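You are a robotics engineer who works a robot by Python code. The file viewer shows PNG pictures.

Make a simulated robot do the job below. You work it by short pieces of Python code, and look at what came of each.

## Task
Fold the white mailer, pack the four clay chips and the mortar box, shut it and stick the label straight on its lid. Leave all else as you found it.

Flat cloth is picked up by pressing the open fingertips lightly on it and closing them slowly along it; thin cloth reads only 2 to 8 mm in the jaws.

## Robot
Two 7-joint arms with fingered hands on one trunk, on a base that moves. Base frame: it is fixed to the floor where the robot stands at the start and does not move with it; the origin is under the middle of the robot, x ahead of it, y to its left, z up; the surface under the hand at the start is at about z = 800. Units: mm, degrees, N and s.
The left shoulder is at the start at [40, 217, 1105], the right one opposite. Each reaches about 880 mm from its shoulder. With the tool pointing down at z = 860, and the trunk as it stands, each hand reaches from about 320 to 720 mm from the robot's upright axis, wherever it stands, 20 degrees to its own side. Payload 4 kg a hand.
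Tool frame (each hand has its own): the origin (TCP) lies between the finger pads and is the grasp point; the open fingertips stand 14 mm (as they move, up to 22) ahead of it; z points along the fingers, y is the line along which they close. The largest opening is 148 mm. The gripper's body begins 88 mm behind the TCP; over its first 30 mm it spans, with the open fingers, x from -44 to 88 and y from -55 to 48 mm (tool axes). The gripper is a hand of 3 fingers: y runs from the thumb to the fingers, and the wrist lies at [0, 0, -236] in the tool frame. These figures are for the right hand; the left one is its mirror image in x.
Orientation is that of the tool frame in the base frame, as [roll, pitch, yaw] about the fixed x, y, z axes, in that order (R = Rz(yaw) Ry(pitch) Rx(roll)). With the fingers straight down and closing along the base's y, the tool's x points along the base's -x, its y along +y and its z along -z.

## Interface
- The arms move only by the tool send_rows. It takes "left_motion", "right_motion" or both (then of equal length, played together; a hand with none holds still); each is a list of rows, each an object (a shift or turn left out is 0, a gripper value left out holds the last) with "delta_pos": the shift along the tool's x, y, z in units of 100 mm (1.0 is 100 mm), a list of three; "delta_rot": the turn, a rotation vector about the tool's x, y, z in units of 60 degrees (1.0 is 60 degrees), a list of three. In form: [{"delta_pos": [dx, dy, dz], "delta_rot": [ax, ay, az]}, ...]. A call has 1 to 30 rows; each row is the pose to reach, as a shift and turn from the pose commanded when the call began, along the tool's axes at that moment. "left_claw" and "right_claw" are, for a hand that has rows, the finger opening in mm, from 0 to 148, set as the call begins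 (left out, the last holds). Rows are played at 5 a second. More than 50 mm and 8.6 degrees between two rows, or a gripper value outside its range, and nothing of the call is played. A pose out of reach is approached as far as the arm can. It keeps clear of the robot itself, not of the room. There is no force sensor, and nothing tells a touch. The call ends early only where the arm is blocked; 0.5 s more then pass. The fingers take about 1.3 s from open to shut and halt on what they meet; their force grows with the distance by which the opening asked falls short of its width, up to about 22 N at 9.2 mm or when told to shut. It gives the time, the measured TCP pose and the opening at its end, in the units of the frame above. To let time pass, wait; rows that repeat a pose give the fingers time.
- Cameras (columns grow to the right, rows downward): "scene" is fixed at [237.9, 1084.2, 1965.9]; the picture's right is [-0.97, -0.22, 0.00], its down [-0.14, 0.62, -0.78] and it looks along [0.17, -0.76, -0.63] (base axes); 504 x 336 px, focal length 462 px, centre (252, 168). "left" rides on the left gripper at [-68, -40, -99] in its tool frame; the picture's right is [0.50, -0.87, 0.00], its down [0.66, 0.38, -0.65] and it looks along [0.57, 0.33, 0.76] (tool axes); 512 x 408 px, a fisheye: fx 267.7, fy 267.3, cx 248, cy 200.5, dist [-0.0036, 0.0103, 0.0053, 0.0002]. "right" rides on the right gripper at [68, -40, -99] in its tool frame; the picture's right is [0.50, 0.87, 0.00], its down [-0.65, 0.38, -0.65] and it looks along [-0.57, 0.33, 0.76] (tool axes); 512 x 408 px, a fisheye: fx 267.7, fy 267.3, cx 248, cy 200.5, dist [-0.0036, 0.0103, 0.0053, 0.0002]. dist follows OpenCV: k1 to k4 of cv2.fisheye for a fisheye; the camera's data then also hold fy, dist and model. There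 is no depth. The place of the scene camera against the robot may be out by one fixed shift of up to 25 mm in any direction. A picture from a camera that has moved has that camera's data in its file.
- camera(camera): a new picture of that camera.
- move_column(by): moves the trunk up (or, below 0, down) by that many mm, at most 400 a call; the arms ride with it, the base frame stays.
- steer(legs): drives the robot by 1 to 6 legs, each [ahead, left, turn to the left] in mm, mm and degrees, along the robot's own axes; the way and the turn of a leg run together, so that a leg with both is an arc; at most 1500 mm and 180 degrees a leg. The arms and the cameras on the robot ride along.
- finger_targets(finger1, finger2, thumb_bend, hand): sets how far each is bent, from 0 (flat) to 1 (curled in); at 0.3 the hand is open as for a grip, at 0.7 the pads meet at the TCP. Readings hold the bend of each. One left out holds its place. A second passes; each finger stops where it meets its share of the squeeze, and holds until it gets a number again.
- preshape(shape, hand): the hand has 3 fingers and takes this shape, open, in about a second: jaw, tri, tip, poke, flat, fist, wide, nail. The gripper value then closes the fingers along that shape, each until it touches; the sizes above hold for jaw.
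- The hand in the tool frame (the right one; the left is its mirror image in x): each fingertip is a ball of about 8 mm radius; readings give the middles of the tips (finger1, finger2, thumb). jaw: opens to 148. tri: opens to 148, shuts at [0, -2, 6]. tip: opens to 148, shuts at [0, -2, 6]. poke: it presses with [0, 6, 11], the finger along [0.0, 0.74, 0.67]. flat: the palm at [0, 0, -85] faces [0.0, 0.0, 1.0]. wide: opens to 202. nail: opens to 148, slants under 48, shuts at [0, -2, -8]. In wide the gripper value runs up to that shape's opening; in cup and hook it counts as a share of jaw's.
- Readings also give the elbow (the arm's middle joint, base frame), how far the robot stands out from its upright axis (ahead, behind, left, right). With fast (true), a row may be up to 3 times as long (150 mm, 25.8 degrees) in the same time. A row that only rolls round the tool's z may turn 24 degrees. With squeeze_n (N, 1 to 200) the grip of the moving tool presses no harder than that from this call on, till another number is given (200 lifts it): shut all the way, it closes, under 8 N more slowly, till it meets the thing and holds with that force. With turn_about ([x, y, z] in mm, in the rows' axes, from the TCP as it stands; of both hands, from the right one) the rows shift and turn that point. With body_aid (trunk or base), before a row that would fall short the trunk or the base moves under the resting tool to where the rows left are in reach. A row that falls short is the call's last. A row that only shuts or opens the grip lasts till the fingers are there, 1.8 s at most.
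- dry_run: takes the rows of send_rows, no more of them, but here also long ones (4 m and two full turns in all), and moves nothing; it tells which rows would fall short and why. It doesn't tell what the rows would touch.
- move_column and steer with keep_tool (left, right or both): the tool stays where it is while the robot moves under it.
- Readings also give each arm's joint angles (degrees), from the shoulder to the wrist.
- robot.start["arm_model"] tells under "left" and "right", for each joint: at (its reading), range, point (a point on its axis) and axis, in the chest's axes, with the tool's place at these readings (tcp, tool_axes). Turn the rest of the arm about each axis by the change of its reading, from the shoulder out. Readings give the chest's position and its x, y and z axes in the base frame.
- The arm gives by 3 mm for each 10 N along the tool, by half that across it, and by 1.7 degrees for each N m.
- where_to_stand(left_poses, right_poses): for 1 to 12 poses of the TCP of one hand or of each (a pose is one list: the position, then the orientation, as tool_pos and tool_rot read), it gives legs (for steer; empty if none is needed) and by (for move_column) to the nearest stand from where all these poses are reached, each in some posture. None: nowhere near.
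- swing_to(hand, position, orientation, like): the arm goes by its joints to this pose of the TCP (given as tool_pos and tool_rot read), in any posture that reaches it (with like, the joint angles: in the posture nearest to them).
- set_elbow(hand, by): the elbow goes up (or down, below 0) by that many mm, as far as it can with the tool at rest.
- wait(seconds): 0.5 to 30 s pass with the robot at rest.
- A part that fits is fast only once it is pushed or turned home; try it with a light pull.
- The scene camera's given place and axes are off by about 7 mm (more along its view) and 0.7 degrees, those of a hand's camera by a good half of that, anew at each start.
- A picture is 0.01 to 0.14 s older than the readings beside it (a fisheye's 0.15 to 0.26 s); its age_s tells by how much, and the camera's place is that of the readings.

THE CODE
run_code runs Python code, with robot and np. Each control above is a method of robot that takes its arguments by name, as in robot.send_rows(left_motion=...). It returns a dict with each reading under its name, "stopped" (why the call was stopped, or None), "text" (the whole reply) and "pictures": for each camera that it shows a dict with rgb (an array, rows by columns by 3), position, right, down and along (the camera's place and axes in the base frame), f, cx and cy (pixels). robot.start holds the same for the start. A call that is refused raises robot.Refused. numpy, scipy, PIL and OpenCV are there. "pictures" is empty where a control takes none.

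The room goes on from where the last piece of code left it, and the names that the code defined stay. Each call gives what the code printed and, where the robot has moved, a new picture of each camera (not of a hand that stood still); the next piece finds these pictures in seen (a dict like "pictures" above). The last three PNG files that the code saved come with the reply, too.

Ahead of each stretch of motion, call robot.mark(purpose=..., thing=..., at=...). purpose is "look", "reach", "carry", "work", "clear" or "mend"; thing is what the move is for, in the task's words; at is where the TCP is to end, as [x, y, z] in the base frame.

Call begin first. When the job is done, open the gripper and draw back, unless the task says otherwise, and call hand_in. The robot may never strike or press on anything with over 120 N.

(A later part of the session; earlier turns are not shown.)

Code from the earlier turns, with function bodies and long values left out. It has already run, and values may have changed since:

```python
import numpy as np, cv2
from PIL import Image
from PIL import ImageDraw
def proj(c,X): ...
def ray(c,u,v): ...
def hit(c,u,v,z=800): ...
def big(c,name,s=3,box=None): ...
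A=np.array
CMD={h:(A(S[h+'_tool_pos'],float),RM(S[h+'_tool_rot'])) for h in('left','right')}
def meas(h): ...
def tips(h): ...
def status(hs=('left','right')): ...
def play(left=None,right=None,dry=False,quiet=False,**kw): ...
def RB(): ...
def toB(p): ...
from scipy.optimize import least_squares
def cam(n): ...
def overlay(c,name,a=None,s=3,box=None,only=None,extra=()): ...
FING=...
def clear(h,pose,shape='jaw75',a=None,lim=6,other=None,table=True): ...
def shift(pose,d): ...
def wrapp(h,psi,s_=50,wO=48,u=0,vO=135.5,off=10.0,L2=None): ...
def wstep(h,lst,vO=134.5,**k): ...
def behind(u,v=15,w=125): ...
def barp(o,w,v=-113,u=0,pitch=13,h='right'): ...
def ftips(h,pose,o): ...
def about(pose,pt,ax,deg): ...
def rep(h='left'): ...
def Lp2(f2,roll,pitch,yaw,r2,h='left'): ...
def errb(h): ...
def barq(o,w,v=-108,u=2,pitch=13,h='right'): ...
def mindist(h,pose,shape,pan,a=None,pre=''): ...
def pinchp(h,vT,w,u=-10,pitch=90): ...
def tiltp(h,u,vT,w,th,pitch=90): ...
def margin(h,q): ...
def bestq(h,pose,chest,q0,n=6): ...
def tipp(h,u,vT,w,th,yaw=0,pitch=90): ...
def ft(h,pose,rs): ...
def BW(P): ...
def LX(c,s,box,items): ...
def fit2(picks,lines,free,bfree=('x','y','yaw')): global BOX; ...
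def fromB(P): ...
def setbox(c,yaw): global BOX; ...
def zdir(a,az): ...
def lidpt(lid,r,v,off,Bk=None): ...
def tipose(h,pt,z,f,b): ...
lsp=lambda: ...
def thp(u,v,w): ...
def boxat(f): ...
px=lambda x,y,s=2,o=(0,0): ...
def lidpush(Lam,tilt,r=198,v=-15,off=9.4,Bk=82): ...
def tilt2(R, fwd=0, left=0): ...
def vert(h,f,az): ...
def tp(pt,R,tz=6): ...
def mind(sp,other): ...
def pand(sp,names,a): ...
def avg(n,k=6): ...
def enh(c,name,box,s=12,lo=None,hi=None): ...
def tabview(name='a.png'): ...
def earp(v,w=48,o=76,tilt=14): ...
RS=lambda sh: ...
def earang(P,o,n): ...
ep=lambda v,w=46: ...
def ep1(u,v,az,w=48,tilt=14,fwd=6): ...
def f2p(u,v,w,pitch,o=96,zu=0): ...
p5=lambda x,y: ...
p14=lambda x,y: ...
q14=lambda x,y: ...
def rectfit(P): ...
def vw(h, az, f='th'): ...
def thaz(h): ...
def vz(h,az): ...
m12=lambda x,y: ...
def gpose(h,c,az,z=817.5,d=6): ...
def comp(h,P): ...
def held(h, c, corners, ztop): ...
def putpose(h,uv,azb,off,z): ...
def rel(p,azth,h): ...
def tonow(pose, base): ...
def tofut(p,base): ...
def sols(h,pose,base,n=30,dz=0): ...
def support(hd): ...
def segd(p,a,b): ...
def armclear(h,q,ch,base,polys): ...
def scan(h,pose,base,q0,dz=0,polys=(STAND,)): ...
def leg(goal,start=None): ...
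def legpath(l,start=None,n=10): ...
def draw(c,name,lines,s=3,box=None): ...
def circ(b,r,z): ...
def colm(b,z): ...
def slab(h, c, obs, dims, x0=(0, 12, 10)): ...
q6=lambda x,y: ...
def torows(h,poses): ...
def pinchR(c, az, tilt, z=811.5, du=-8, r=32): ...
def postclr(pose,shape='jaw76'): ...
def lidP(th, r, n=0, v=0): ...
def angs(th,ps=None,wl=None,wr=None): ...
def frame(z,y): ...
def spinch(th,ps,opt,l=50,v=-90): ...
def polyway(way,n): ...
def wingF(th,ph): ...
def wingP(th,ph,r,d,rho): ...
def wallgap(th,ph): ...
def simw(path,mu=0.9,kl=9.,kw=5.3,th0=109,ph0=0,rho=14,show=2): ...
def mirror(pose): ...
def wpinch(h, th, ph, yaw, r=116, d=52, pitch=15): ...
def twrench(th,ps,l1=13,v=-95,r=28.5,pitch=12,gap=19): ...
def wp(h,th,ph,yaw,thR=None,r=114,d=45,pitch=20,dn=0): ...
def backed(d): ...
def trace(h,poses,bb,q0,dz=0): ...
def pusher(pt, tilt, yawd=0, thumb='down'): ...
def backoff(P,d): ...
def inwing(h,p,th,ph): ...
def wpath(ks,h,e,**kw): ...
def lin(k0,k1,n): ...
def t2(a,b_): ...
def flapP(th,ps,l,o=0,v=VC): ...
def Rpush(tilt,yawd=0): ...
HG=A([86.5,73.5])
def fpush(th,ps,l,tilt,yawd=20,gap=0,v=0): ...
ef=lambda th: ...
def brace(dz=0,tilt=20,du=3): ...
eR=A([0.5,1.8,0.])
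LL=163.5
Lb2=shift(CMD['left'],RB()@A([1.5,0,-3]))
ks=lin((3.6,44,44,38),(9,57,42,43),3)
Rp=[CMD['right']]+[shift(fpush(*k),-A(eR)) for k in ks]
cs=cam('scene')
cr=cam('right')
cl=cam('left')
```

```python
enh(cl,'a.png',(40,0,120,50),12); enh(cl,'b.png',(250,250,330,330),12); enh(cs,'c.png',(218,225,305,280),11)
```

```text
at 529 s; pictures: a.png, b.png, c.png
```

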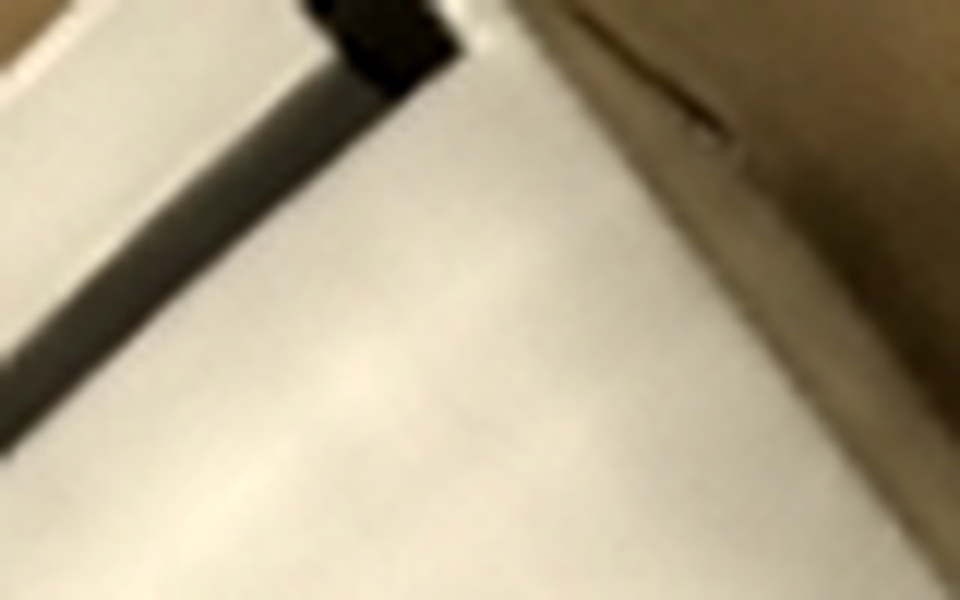

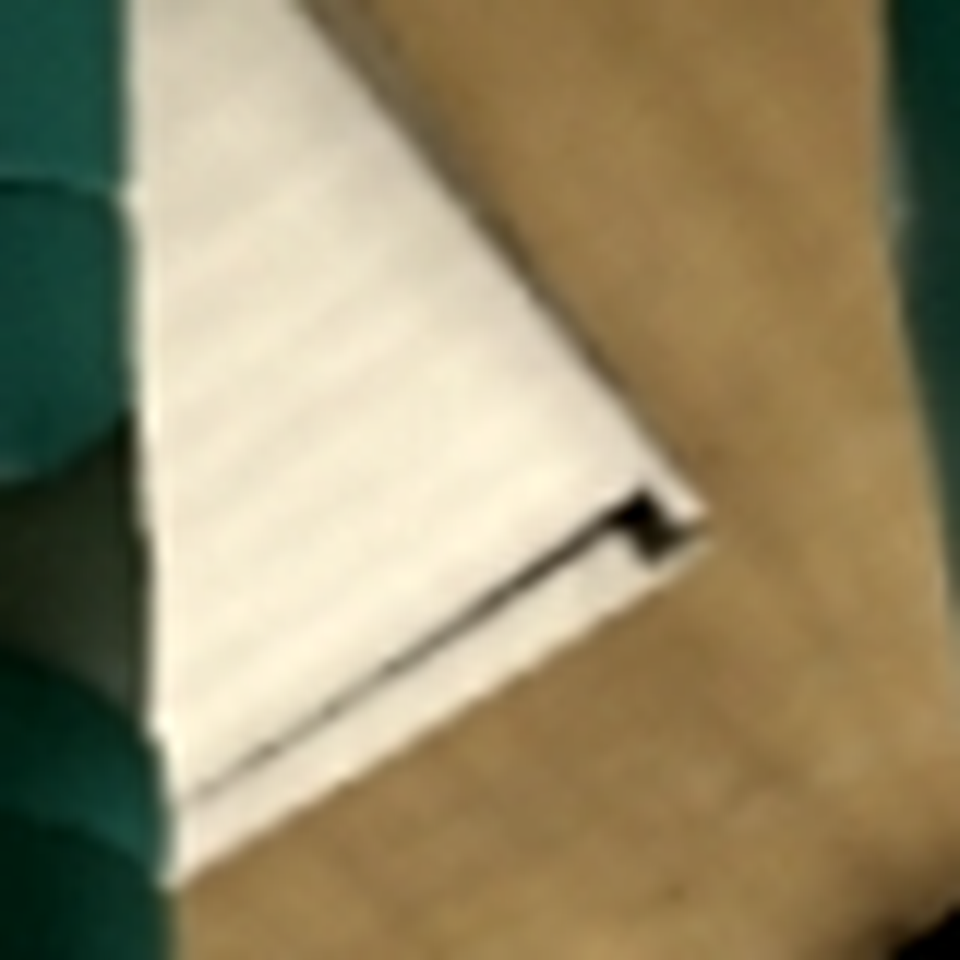

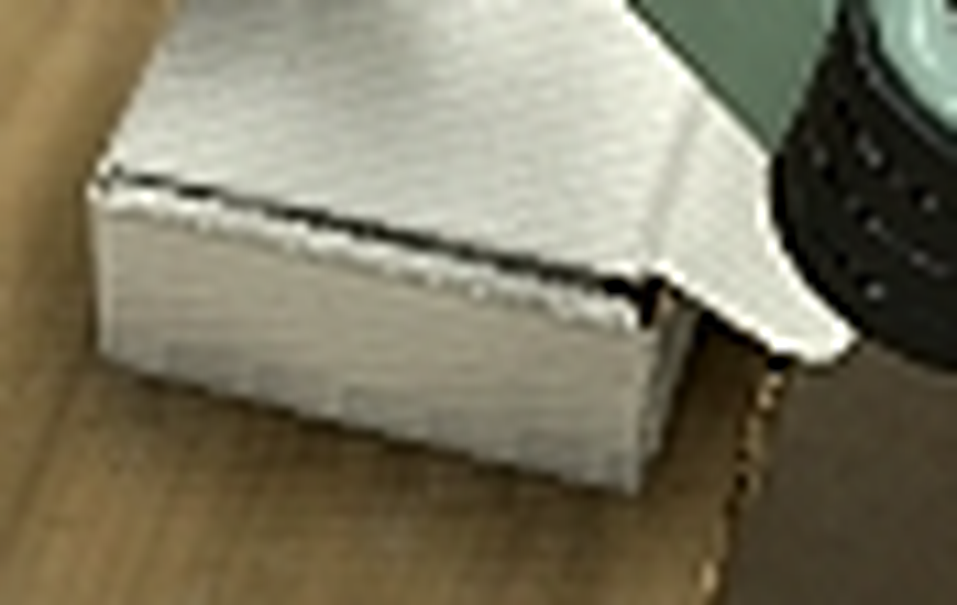

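```python
pl=px(465,50,12,(40,0)); pr=px(645,487,12,(250,250))
o=A(cl['position']); print('cam',toB(o))
for w in (68,70,72,74,76):
    a=toB(hit(cl,*pl,800+w)); b=toB(hit(cl,*pr,800+w)); 
    s1=toB(hit(cl,*px(338,55,12,(40,0)),800+w)); s2=toB(hit(cl,*px(617,528,12,(250,250)),800+w)); s3=toB(hit(cl,*px(708,520,12,(250,250)),800+w))
    e1=toB(hit(cl,*px(505,0,12,(40,0)),800+w)); e2=toB(hit(cl,*px(955,600,12,(40,0)),800+w)); e3=toB(hit(cl,*px(293,0,12,(250,250)),800+w))
    print(w,np.round(a,1),np.round(b,1),'strip',np.round(s1[:2],1),np.round(s2[:2],1),'corner',np.round(s3[:2],1),'edge',np.round(e1[:2],1),np.round(e2[:2],1),np.round(e3[:2],1))
print('bottom corner',toB(hit(cl,*px(735,145,12,(40,0)),800)))
# scene: flap
for n,p in (('crease',(662,262)),('tip',(830,360)),('tip2',(862,335)),('wall top front',(640,330)),('wall bottom front',(638,492)),('back bottom',(103,355)),('back top',(88,190))):
    d=ray(cs,*px(*p,11,(218,225))); o=A(cs['position']); ob=toB(o); db=RB().T@d
    print(n,[np.round(ob+db*(v-ob[1])/db[1],1) for v in (100,112,125)])
```

```text
cam [ 98.4  70.5 192.5]
68 [ 84.9 115.7  68. ] [  82.6 -127.5   68. ] strip [ 81.2 118.9] [  79.1 -130. ] corner [  84.5 -136.4] edge [ 87.1 116.2] [86.8 86.2] [ 85.3 -63.4]
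70 [ 85.1 114.9  70. ] [  82.8 -124.3   70. ] strip [ 81.5 118.2] [  79.4 -126.8] corner [  84.7 -133. ] edge [ 87.3 115.5] [87. 86.] [ 85.5 -61.3]
72 [ 85.3 114.2  72. ] [  83.1 -121.1   72. ] strip [ 81.8 117.4] [  79.7 -123.6] corner [  85.  -129.7] edge [ 87.5 114.7] [87.2 85.7] [ 85.7 -59.1]
74 [ 85.6 113.5  74. ] [  83.3 -117.9   74. ] strip [ 82.1 116.6] [  80.  -120.4] corner [  85.2 -126.4] edge [ 87.6 114. ] [87.3 85.5] [ 85.9 -57. ]
76 [ 85.8 112.8  76. ] [  83.6 -114.8   76. ] strip [ 82.3 115.8] [  80.3 -117.1] corner [  85.4 -123.1] edge [ 87.8 113.3] [87.5 85.2] [ 86.1 -54.8]
bottom corner [ 86.  124.9   0. ]
crease [array([-78.3, 100. ,  77.1]), array([-80.8, 112. ,  91.2]), array([-83.6, 125. , 106.4])]
tip [array([-128. ,  100. ,   52.3]), array([-129.9,  112. ,   66.7]), array([-132. ,  125. ,   82.2])]
tip2 [array([-136.3,  100. ,   65.9]), array([-138.1,  112. ,   80.1]), array([-140.1,  125. ,   95.5])]
wall top front [array([-72.9, 100. ,  46.3]), array([-75.6, 112. ,  60.7]), array([-78.4, 125. ,  76.4])]
wall bottom front [array([-74.8, 100. , -25.3]), array([-77.4, 112. , -10. ]), array([-80.2, 125. ,   6.7])]
back bottom [array([ 91.3, 100. , -21.4]), array([ 86.5, 112. ,  -6.1]), array([ 81.4, 125. ,  10.5])]
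back top [array([ 93.3, 100. ,  51.3]), array([ 88.5, 112. ,  65.7]), array([ 83.4, 125. ,  81.3])]
at 529 s; pictures: none, as the robot has not moved
```

```python
def flappoly(th,ps,L=None,fl=66.5,hw=110,dv=0,du=0):
    L=L or LL; t=np.radians(th); a=np.radians(th-ps)
    C=A([HG[0]+du-L*np.cos(t),0,HG[1]+L*np.sin(t)]); d=A([-np.cos(a),0,np.sin(a)])
    pts=[(0,-hw),(fl-19,-hw),(fl-5,-hw+6),(fl,-hw+20),(fl,hw-20),(fl-5,hw-6),(fl-19,hw),(0,hw)]
    return A([C+d*l+A([0,v+dv,0]) for l,v in pts])
def lidpoly(th,L=None,du=0,dv=0):
    L=L or LL; t=np.radians(th); C=A([HG[0]+du-L*np.cos(t),0,HG[1]+L*np.sin(t)]); H=A([HG[0]+du,0,HG[1]])
    return A([H+[0,115+dv,0],C+[0,115+dv,0],C+[0,-115+dv,0],H+[0,-115+dv,0]])
def dense(P,n=30): return np.concatenate([np.linspace(P[j],P[(j+1)%len(P)],n) for j in range(len(P))])
def ovl(c,name,polys,s=2,box=None):
    img=c['rgb']; box=box or (0,0,img.shape[1],img.shape[0])
    im=Image.fromarray(img[box[1]:box[3],box[0]:box[2]]).resize(((box[2]-box[0])*s,(box[3]-box[1])*s),Image.BICUBIC); d=ImageDraw.Draw(im,'RGBA')
    cols=[(255,0,0,170),(0,0,255,170),(0,160,0,170),(255,0,255,170)]
    for i,P in enumerate(polys):
        uv=(proj(c,BW(dense(A(P,float),12)))+0.5-A(box[:2]))*s; d.line([tuple(p) for p in uv],fill=cols[i%4],width=1)
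    im.save(name)
def segd(uv,p):
    a=uv[:-1]; b=uv[1:]; ab=b-a; t=np.clip(((p-a)*ab).sum(1)/np.maximum((ab*ab).sum(1),1e-9),0,1); return np.linalg.norm(a+ab*t[:,None]-p,axis=1).min()
def fitflap(obs,x0,w=(0.01,0.01,0.3,0.3,0.3)):
    # obs: (cam,kind,pixel); x=(th,ps,du,dv,dfl)
    x0=A(x0,float)
    def f(x):
        F=BW(dense(flappoly(x[0],x[1],fl=66.5+x[4],du=x[2],dv=x[3]),15)); Lp=BW(dense(lidpoly(x[0],du=x[2],dv=x[3]),15)); r=[]
        for c,k,p in obs: r.append(segd(proj(c,F if k=='f' else Lp),p))
        return np.r_[r,(x-x0)*A(w)]
    s=least_squares(f,x0,loss='soft_l1'); print(np.round(s.x,1),np.round(s.fun[:len(obs)],1)); return s.x
obs=[(cr,'f',px(*p)) for p in [(690,362),(760,330),(870,275),(440,477),(385,492),(350,482),(846,0),(897,97),(921,152),(929,190),(912,245)]]
obs+=[(cr,'l',px(*p)) for p in [(225,355),(200,270),(185,200),(200,68),(235,0)]]
obs+=[(cs,'f',px(*p,11,(218,225))) for p in [(720,310),(770,345),(820,362),(855,342),(680,160),(662,230)]]
x=fitflap(obs,(3,32,0,0,0))
ovl(cr,'r.png',[flappoly(x[0],x[1],fl=66.5+x[4],du=x[2],dv=x[3]),lidpoly(x[0],du=x[2],dv=x[3])])
ovl(cs,'s.png',[flappoly(x[0],x[1],fl=66.5+x[4],du=x[2],dv=x[3]),lidpoly(x[0],du=x[2],dv=x[3])],10,(218,195,305,280))
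```

```text
[ 4.2 38.7  0.2 -2.6  5.5] [0.5 0.  0.6 0.4 0.7 0.1 0.2 0.3 0.3 1.5 1.6 0.9 1.5 2.3 0.3 0.5 0.  0.1 0.8 1.1 0.3 0.2]
at 529 s; pictures: r.png, s.png
```

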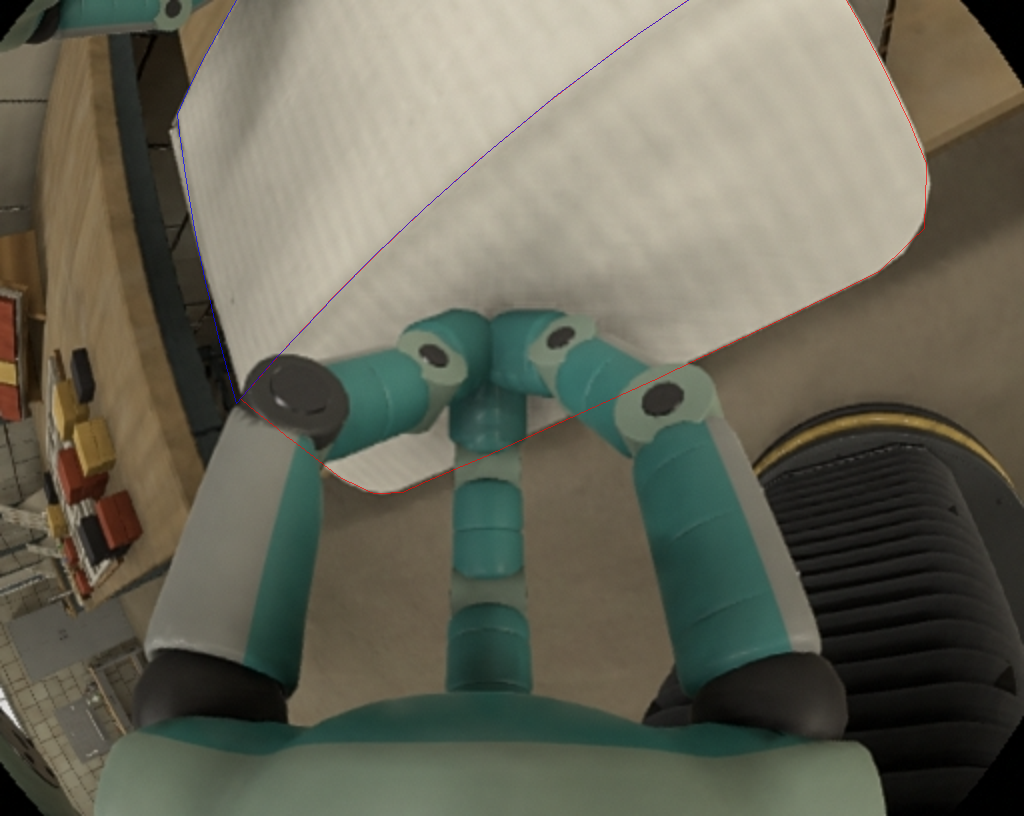

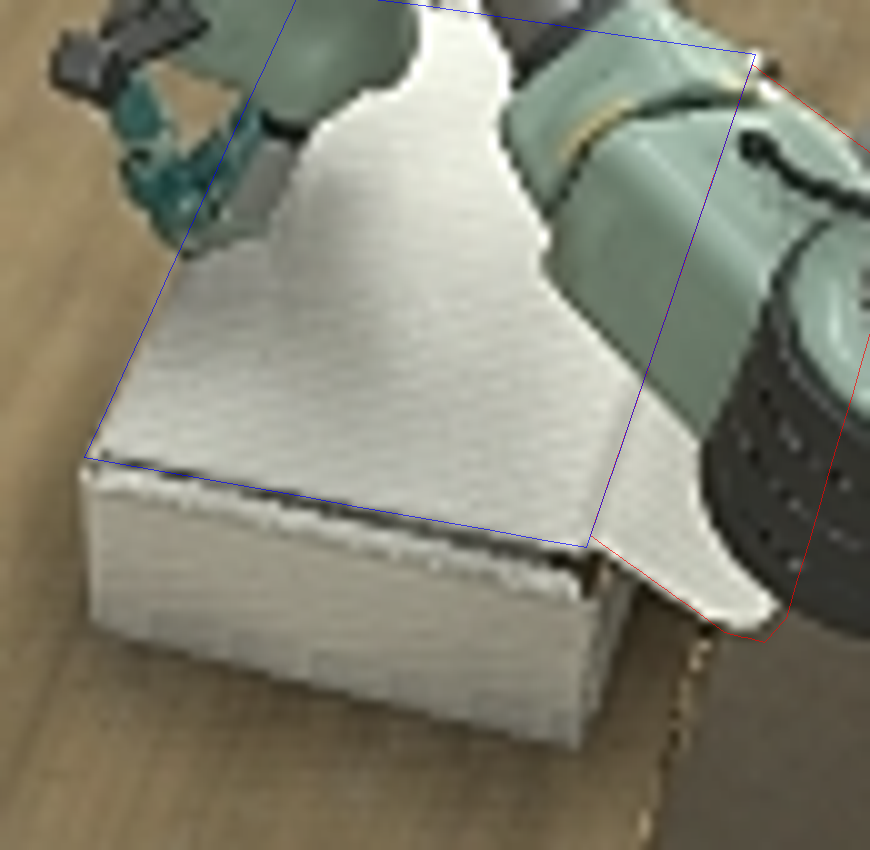

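```python
print(list(FING.keys()))
def fp(th,al,l,tilt,comp=3.0,yawd=20):
    P=fpush(th,th+al,l,tilt,yawd); return shift(P,-A(eR)+RB()@A([comp,0,0]))
K=[(3.6,37,47,43),(4.6,44,48,44),(6.2,51,48,45),(8.8,58,48,47),(13,63,48,49),(19,67,48,51),(26,69.5,47,52),(27,74,47,52),(19,80,46,52)]
for k in K:
    P=fp(*k); print(k,np.round(toB(P[0]),1), clear('left',meas('left'),'jaw0' if 'jaw0' in FING else list(FING)[0],angs(k[0],k[0]+k[1],86,86),lim=4))
play(right=[fp(*k) for k in K],dry=True);
```

```text
['jaw148', 'jaw75', 'nail40', 'shut', 'flat', 'jaw118', 'jaw96', 'jaw98', 'jaw97', 'jaw93', 'jaw83', 'jaw69', 'jaw52', 'jaw38', 'jaw21', 'jaw68', 'jaw90', 'jaw132', 'jaw108', 'jaw70', 'jaw85', 'jaw80', 'jaw71', 'jaw59', 'jaw44', 'jaw32', 'jaw19', 'jaw140', 'jaw55', 'f1c', 'jaw100', 'jaw107', 'jaw61', 'jaw53', 'jaw43', 'jaw28', 'jaw10', 'jaw62', 'jaw72', 'jaw40', 'jaw84', 'jaw48', 'jaw60', 'jaw30', 'jaw12', 'jaw121', 'jaw16', 'jaw46', 'jaw66', 'jaw20', 'jaw56', 'jaw8', 'jaw125', 'jaw102', 'jaw79', 'jaw33', 'jaw0', 'jaw45', 'jaw15', 'jaw76', 'jaw42', 'jaw87', 'jaw57', 'jaw26', 'jaw25', 'jaw50', 'jaw58', 'jaw64', 'jaw36', 'jaw37', 'jaw29', 'jaw13', 'jaw5', 'jaw110']
(3.6, 37, 47, 43) [-124.    -3.7   68. ] f1tip/lid:-4 f1tip/Bk:-4 f2tip/Bk:-4 f2tip/lid:-4 f12/lid:-2 f22/lid:-1 f12/Bk:-1 f22/Bk:-1
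(4.6, 44, 48, 44) [-121.7   -3.7   64.5] f1tip/lid:-4 f1tip/Bk:-4 f2tip/Bk:-4 f2tip/lid:-4 f12/lid:-2 f22/lid:-2 f12/Bk:-1 f22/Bk:-1
(6.2, 51, 48, 45) [-117.6   -3.8   63.7] f1tip/lid:-4 f1tip/Bk:-4 f2tip/Bk:-4 f2tip/lid:-4 f12/lid:-2 f22/lid:-2 f12/Bk:-1 f22/Bk:-1
(8.8, 58, 48, 47) [-112.4   -3.8   66.2] f1tip/lid:-4 f1tip/Bk:-4 f2tip/Bk:-4 f2tip/lid:-4 f12/lid:-2 f22/lid:-2 f12/Bk:-1 f22/Bk:-1
(13, 63, 48, 49) [-107.2   -3.8   74.9] f1tip/lid:-4 f1tip/Bk:-4 f2tip/Bk:-4 f2tip/lid:-4 f12/lid:-2 f22/lid:-2 f12/Bk:-1 f22/Bk:-1
(19, 67, 48, 51) [-100.    -3.9   89.1] f1tip/lid:-4 f1tip/Bk:-4 f2tip/Bk:-4 f2tip/lid:-4 f12/lid:-2 f22/lid:-2 f12/Bk:-1 f22/Bk:-1
(26, 69.5, 47, 52) [-90.5  -3.9 107.2] f1tip/lid:-4 f1tip/Bk:-4 f2tip/lid:-4 f2tip/Bk:-4 f12/lid:-3 f22/lid:-3 f12/Bk:-1 f22/Bk:-1 f11/lid:2 f21/lid:2
(27, 74, 47, 52) [-86.4  -3.9 107.9] f1tip/lid:-4 f1tip/Bk:-4 f2tip/lid:-4 f2tip/Bk:-4 f12/lid:-3 f22/lid:-3 f12/Bk:-1 f22/Bk:-1 f11/lid:2 f21/lid:2
(19, 80, 46, 52) [-91.2  -3.9  85.7] f1tip/lid:-4 f1tip/Bk:-4 f2tip/Bk:-4 f2tip/lid:-4 f12/lid:-2 f22/lid:-2 f12/Bk:-1 f22/Bk:-1
every row is in reach
right fingertips at the last pose, as now bent (base frame): [[349.0, 32.0, 879.0], [347.0, 42.0, 879.0], [353.0, 38.0, 887.0]]
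at 529 s; pictures: scene
```

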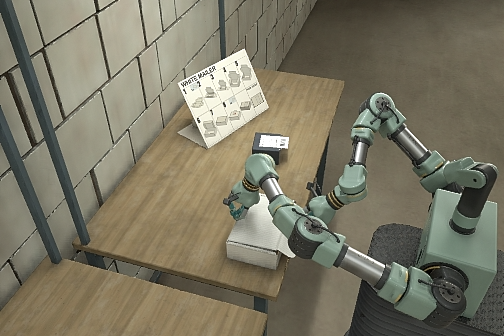

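```python
Lb3=shift(CMD['left'],RB()@A([0.5,0,-1.5]))
Rp=[fp(3.8,36,43,43)]+[fp(*k) for k in K[:2]]+[fp(*k) for k in lin(K[1],K[2],2)+lin(K[2],K[3],2)]
robot.mark(purpose='work',thing='tuck flap of the mailer',at=[float(x) for x in Rp[-1][0]])
play(left=[Lb3],right=Rp)
cs=cam('scene'); cr=cam('right')
def show(th,ps,du=0,dv=-2.6,fl=70):
    Ps=[flappoly(th,ps,fl=fl,du=du,dv=dv),lidpoly(th,du=du,dv=dv),A([[-88.5+du,-122,72],[-88.5+du,122,72],[-82+du,122,0],[-82+du,-122,0]])]
    ovl(cr,'r.png',Ps); ovl(cs,'s.png',Ps,10,(218,195,305,280))
show(8.8,66.8)
for h in ('left','right'): print(h,np.round([toB(t) for t in tips(h)],1))
```

```text
["left joints allow a turn about the tool's z of: [190.0, -160.0]", "right joints allow a turn about the tool's z of: [120.0, -310.0]"]
left pos [527.1  22.9 885.8] err [ 1.9 -1.   1.8] angerr 0.4 open 0.0 bend [0.71, 0.71, 0.7] q [103.9, 3.6, -93.7, 49.6, -124.9, 101.5, 20.9] elb [266.9, 244.4, 1069.1]
right pos [319.8  36.  866.6] err [-3.6  0.8  0.4] angerr 0.4 open 0.1 bend [0.71, 0.71, 0.7] q [123.5, 17.8, -117.9, 131.1, -148.5, 68.1, 87.1] elb [127.9, -251.5, 1166.9]
left [[90.   5.3 78.4]
 [91.2 -5.7 79.5]
 [98.4 -1.1 82.4]]
right [[-113.5   -6.2   60.4]
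 [-115.9    3.3   61.8]
 [-107.8    0.    67.3]]
at 531 s; pictures: scene, right, r.png, s.png
```

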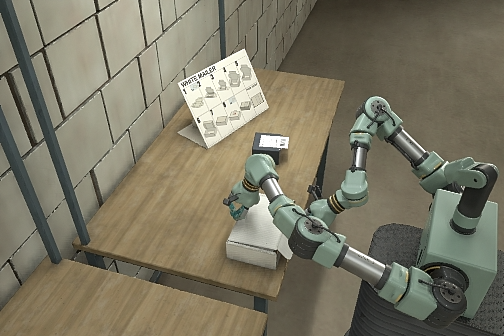

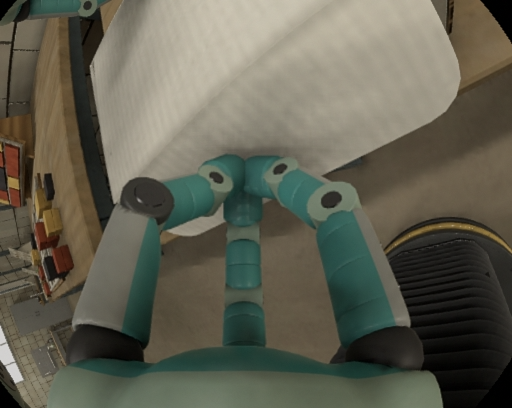

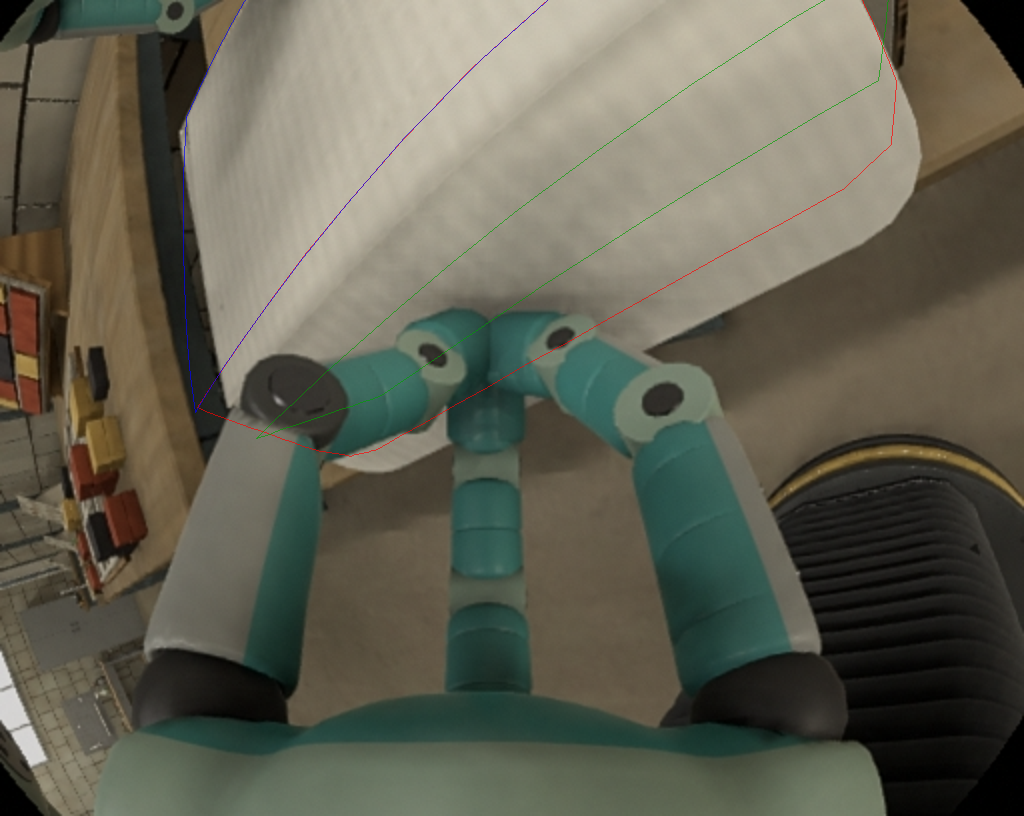

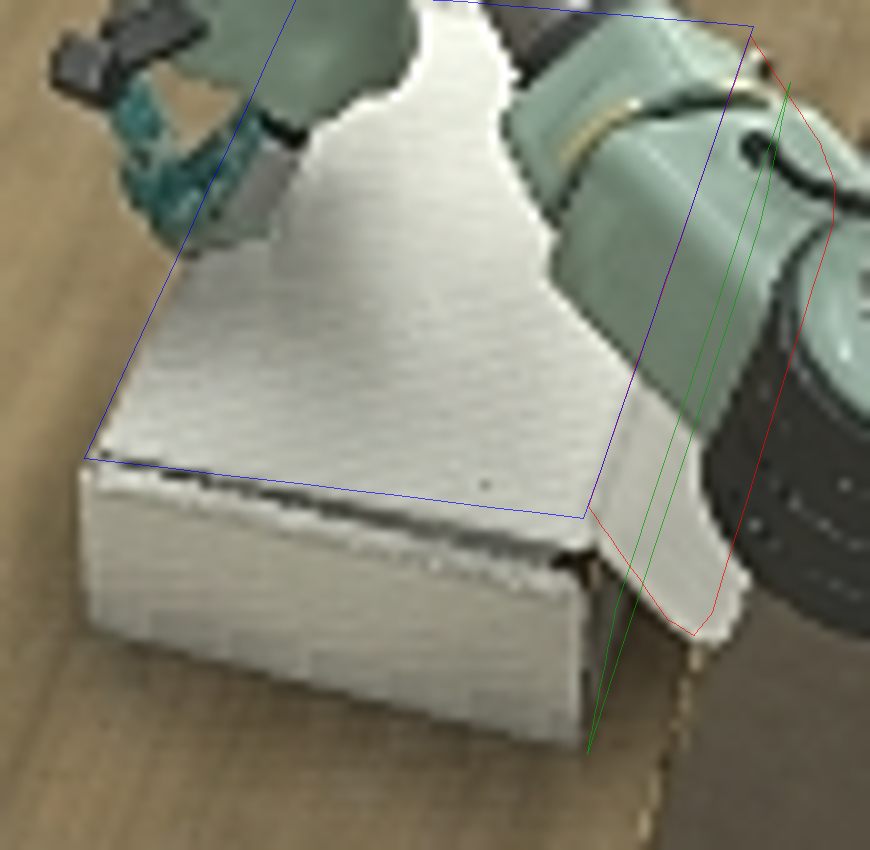

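```python
obs=[(cr,'f',px(*p)) for p in [(650,350),(720,315),(800,277),(860,245),(425,455),(385,472),(350,468),(866,0),(905,95),(919,150),(916,185),(895,220)]]
obs+=[(cr,'l',px(*p)) for p in [(222,385),(205,290),(192,200),(208,68),(243,0)]]
obs+=[(cs,'f',px(*p,10,(218,195))) for p in [(640,595),(675,628),(712,645),(740,615),(748,580),(622,450),(603,520)]]
x=fitflap(obs,(5,55,0,-2.6,4))
show(x[0],x[1],x[2],x[3],66.5+x[4]); enh(cs,'c.png',(255,235,305,280),16)
```

```text
[ 4.  52.6  0.1 -3.1  4.7] [0.2 0.1 1.  0.4 2.6 0.9 0.3 2.4 0.3 0.6 0.8 1.4 0.  0.2 0.5 0.5 0.7 0.5 0.3 0.7 1.2 1.5 0.1 0.6]
at 531 s; pictures: r.png, s.png, c.png
```

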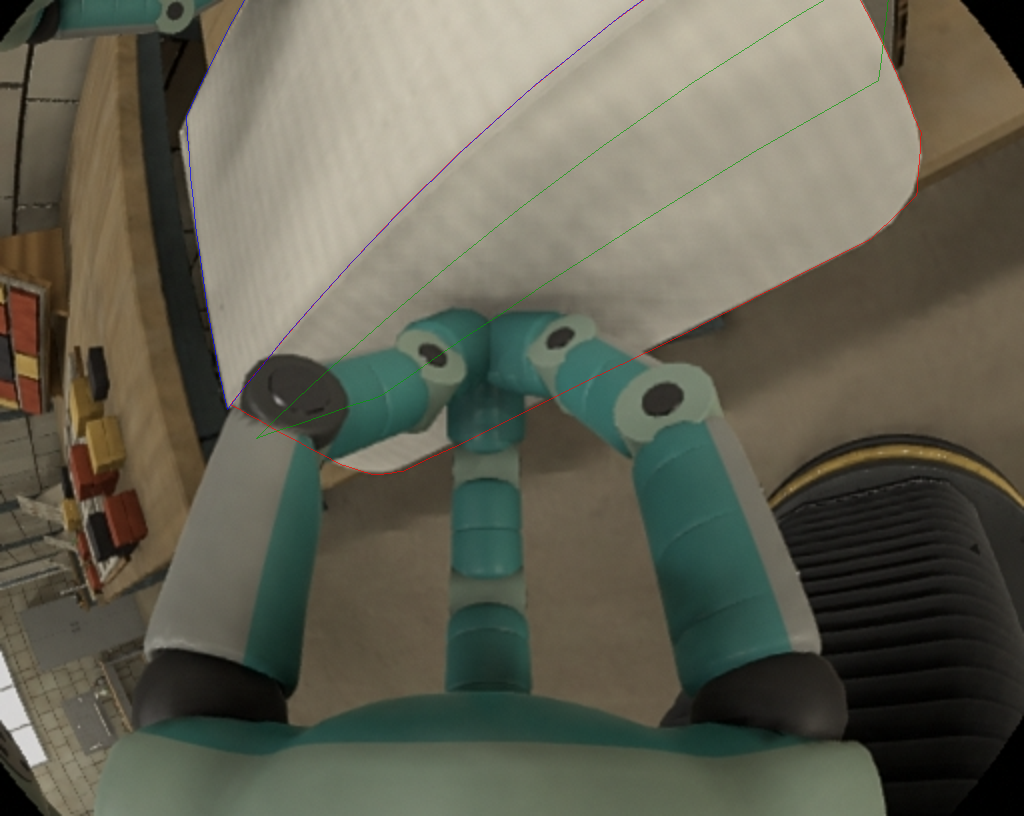

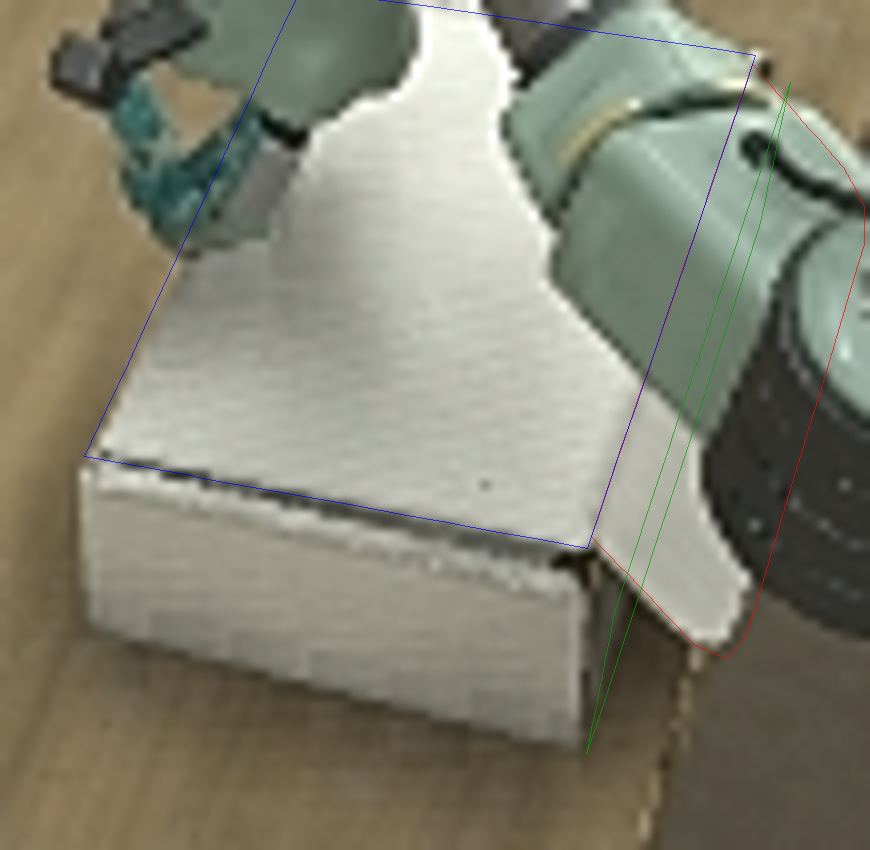

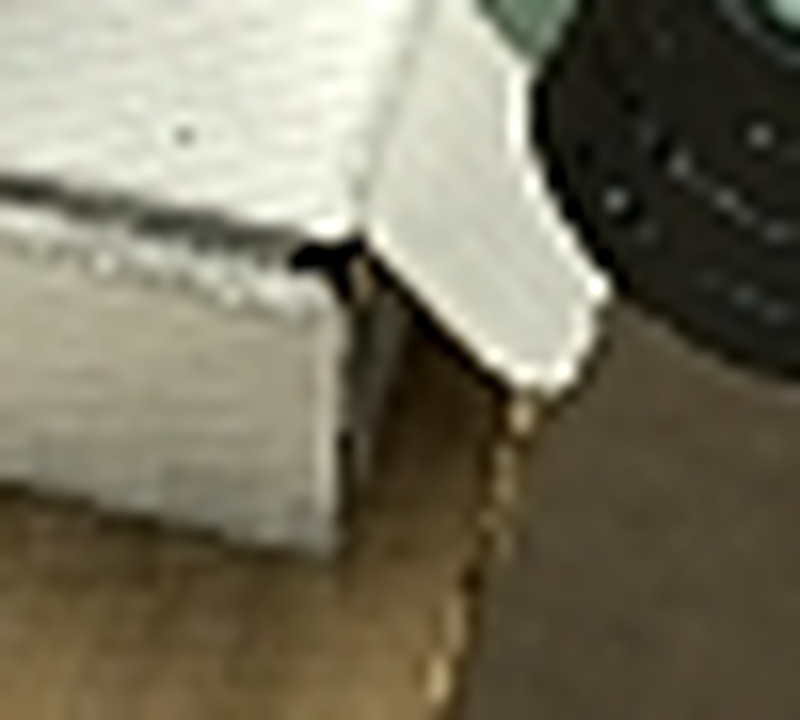

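```python
P0=CMD['right']
def mv(du,dw,tilt,P0=P0):
    R=Rpush(tilt,20); c=A([0,-2,6.]); return (P0[0]+P0[1]@c+RB()@A([du,0,dw])-R@c,R)
Lb4=shift(CMD['left'],RB()@A([0,0,-1.2]))
Rp=[mv(3,-1,47.5),mv(6,-1.5,48),mv(8.5,-1,48.5),mv(10.5,2,49),mv(12,6,49.5)]
robot.mark(purpose='work',thing='tuck flap of the mailer',at=[float(x) for x in Rp[-1][0]])
play(left=[Lb4],right=Rp)
cs=cam('scene'); cr=cam('right')
show(8,70,0,-3,71)
for h in ('left','right'): print(h,np.round([toB(t) for t in tips(h)],1))
```

```text
["left joints allow a turn about the tool's z of: [190.0, -160.0]", "right joints allow a turn about the tool's z of: [120.0, -300.0]"]
left pos [527.1  23.1 885.7] err [ 1.9 -0.8  2.9] angerr 0.4 open 0.0 bend [0.71, 0.71, 0.7] q [104.0, 3.7, -93.7, 50.0, -125.0, 101.5, 21.1] elb [265.9, 244.4, 1067.6]
right pos [333.2  35.8 871. ] err [-2.1  1.6 -0.9] angerr 0.4 open 0.1 bend [0.71, 0.7, 0.7] q [123.4, 18.0, -118.4, 130.2, -151.1, 68.2, 87.6] elb [125.9, -251.5, 1167.5]
left [[89.9  5.5 80.2]
 [91.2 -5.5 79.4]
 [99.5 -0.8 82.5]]
right [[ -99.6   -5.2   64.3]
 [-102.1    4.1   65.1]
 [ -95.7    0.4   72.1]]
at 532 s; pictures: scene, right, r.png, s.png
```

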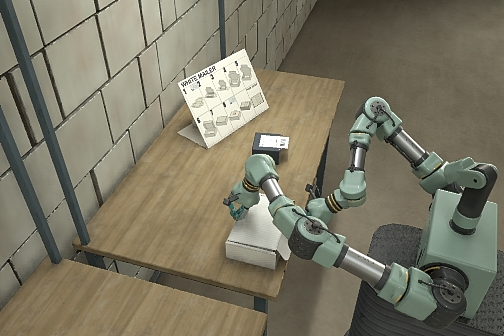

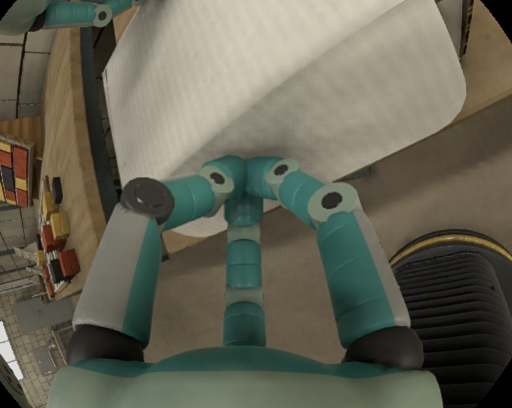

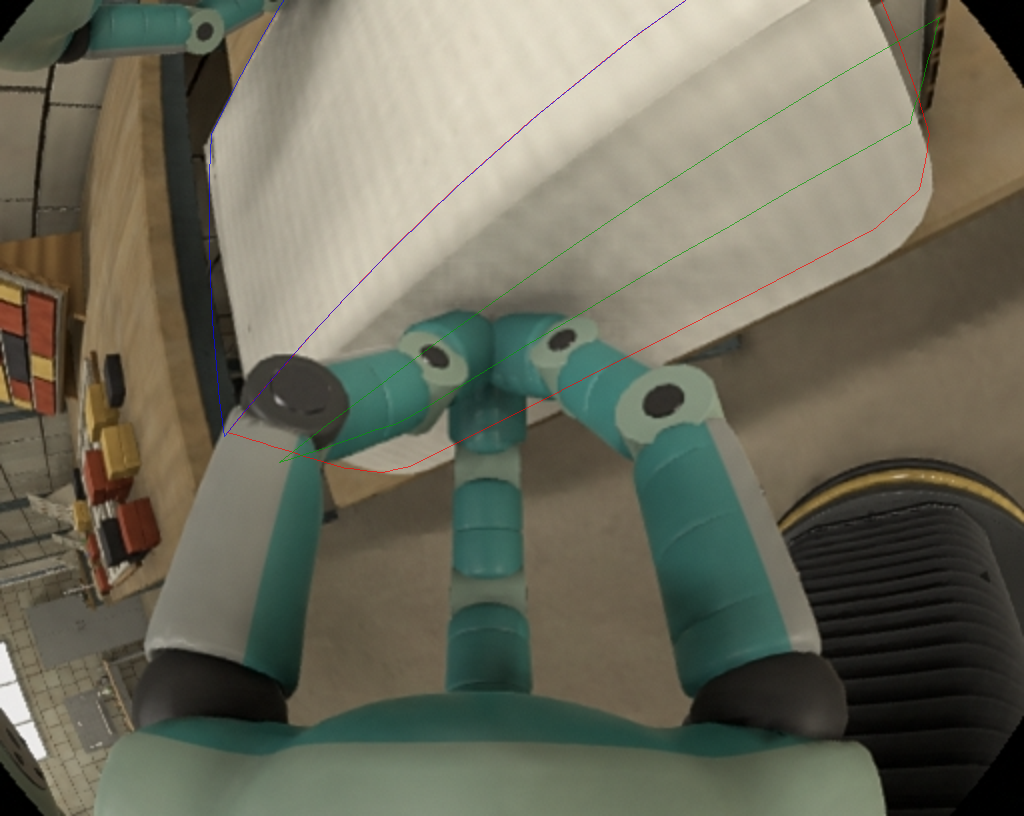

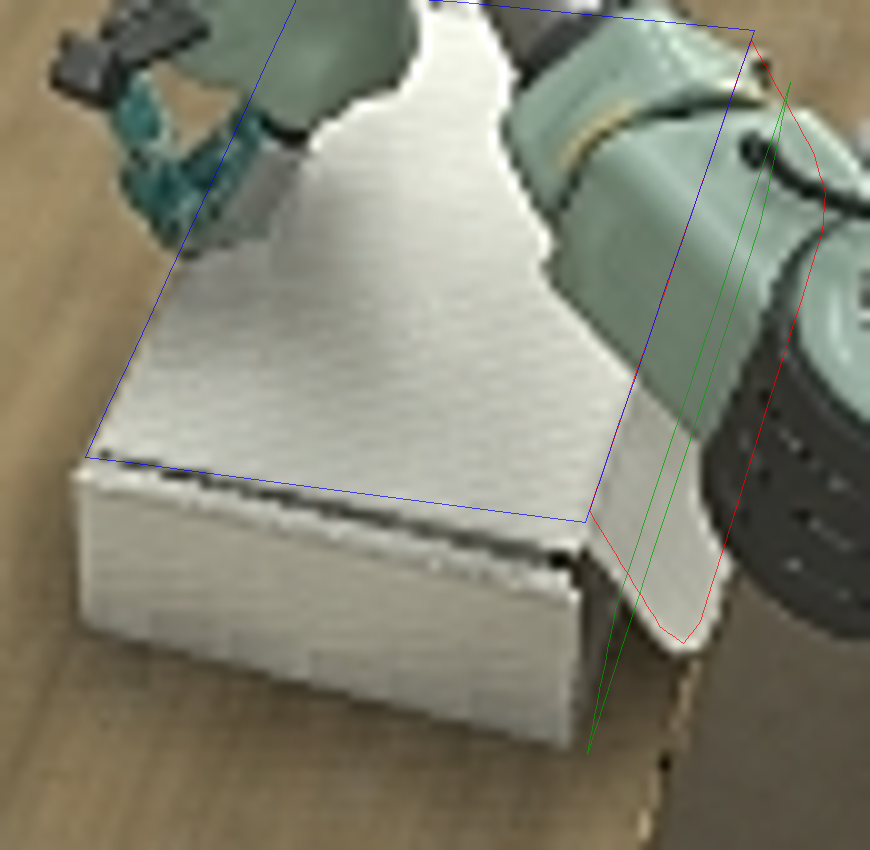

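```python
obs=[(cr,'f',px(*p)) for p in [(668,363),(740,328),(800,298),(880,260),(450,463),(400,472),(350,468),(870,0),(900,80),(925,150),(932,190),(915,230)]]
obs+=[(cr,'l',px(*p)) for p in [(243,370),(225,270),(214,200),(238,75),(280,5)]]
obs+=[(cs,'f',px(*p,10,(218,195))) for p in [(620,600),(650,635),(682,655),(712,625),(728,575),(618,450),(595,520)]]
x=fitflap(obs,(5,62,2,-3,4.7))
show(x[0],x[1],x[2],x[3],66.5+x[4]); cl=cam('left'); big(cl,'l.png',2)
```

```text
[ 3.2 61.6  1.  -2.5  6.4] [0.1 0.1 0.2 0.9 1.2 1.5 2.9 1.3 1.  1.  0.9 0.4 0.4 0.  1.2 1.  0.  0.7 0.3 1.  1.1 1.  0.2 0.1]
at 532 s; pictures: r.png, s.png, l.png
```

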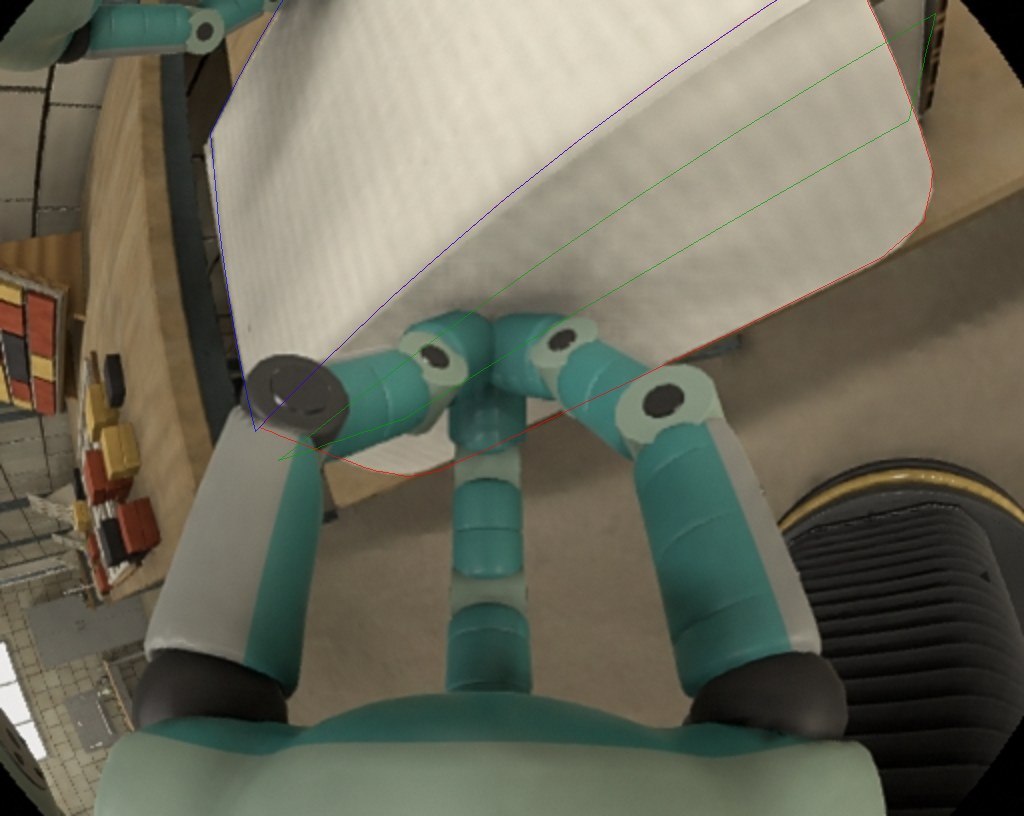

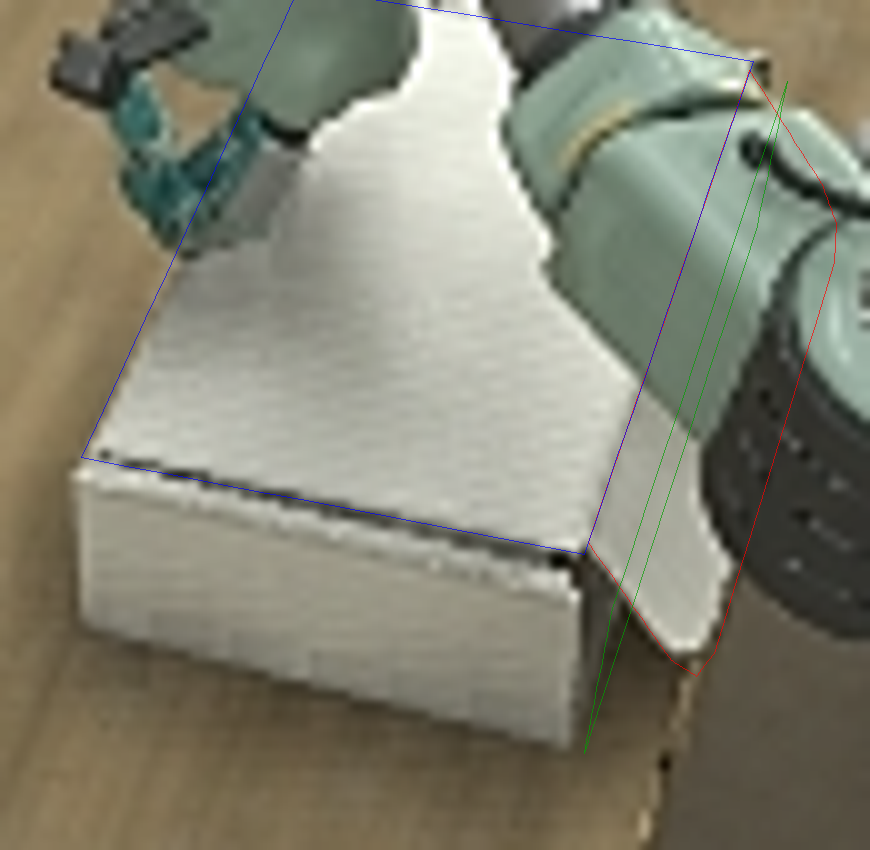

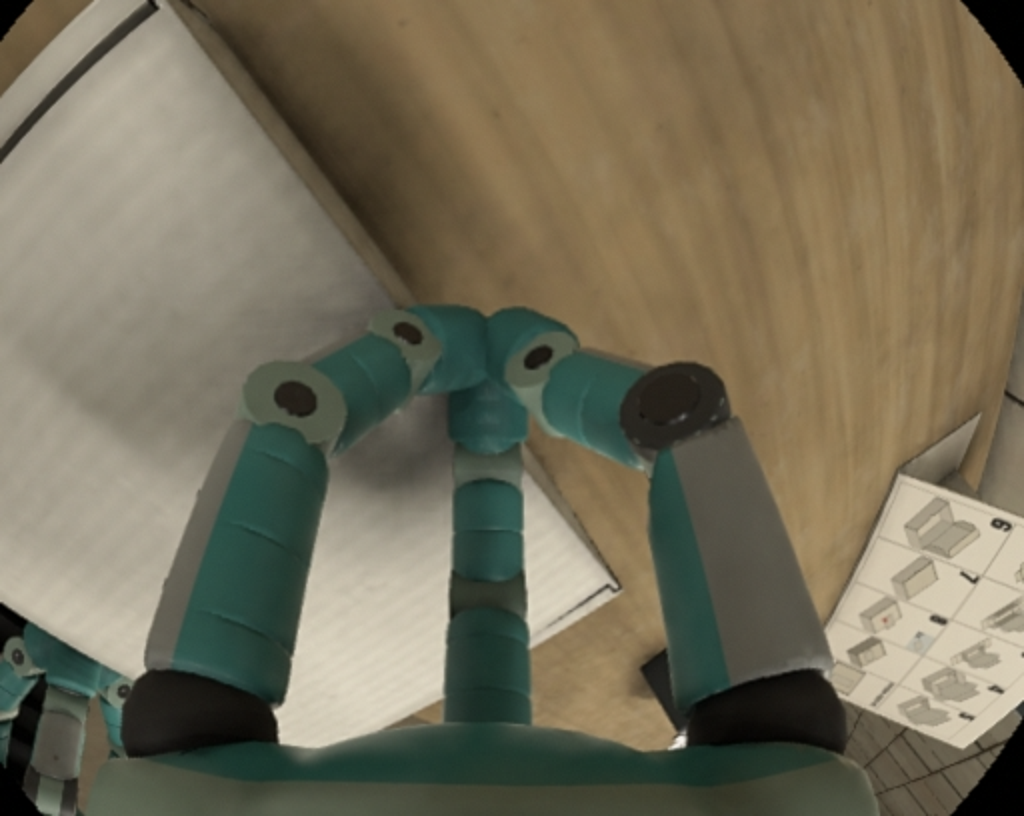

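```python
P0=CMD['right']
Rp=[mv(2.5,-0.5,49.5,P0),mv(4.5,0.5,49.5,P0),mv(6,4,49.5,P0),mv(7,8,49.5,P0)]
robot.mark(purpose='work',thing='tuck flap of the mailer',at=[float(x) for x in Rp[-1][0]])
play(right=Rp); status(['left'])
cs=cam('scene'); cr=cam('right')
show(5,72,1.5,-2.5,71)
for h in ('left','right'): print(h,np.round([toB(t) for t in tips(h)],1))
```

```text
["right joints allow a turn about the tool's z of: [120.0, -310.0]"]
right pos [337.8  34.5 879.5] err [-4.5  0.8 -0.4] angerr 0.3 open 0.1 bend [0.71, 0.7, 0.7] q [124.5, 18.0, -118.6, 128.6, -148.9, 66.1, 87.0] elb [120.0, -252.9, 1172.1]
left pos [527.4  23.1 886.3] err [ 2.2 -0.8  3.5] angerr 0.5 open 0.0 bend [0.71, 0.71, 0.7] q [104.0, 3.7, -93.7, 49.8, -125.0, 101.4, 21.1] elb [265.9, 244.4, 1067.6]
left [[91.7  4.4 81.3]
 [92.4 -5.6 79.7]
 [99.8 -0.8 83.2]]
right [[-94.9  -5.9  72.8]
 [-97.4   3.1  73.6]
 [-91.   -0.6  80.6]]
at 534 s; pictures: scene, right, r.png, s.png
```

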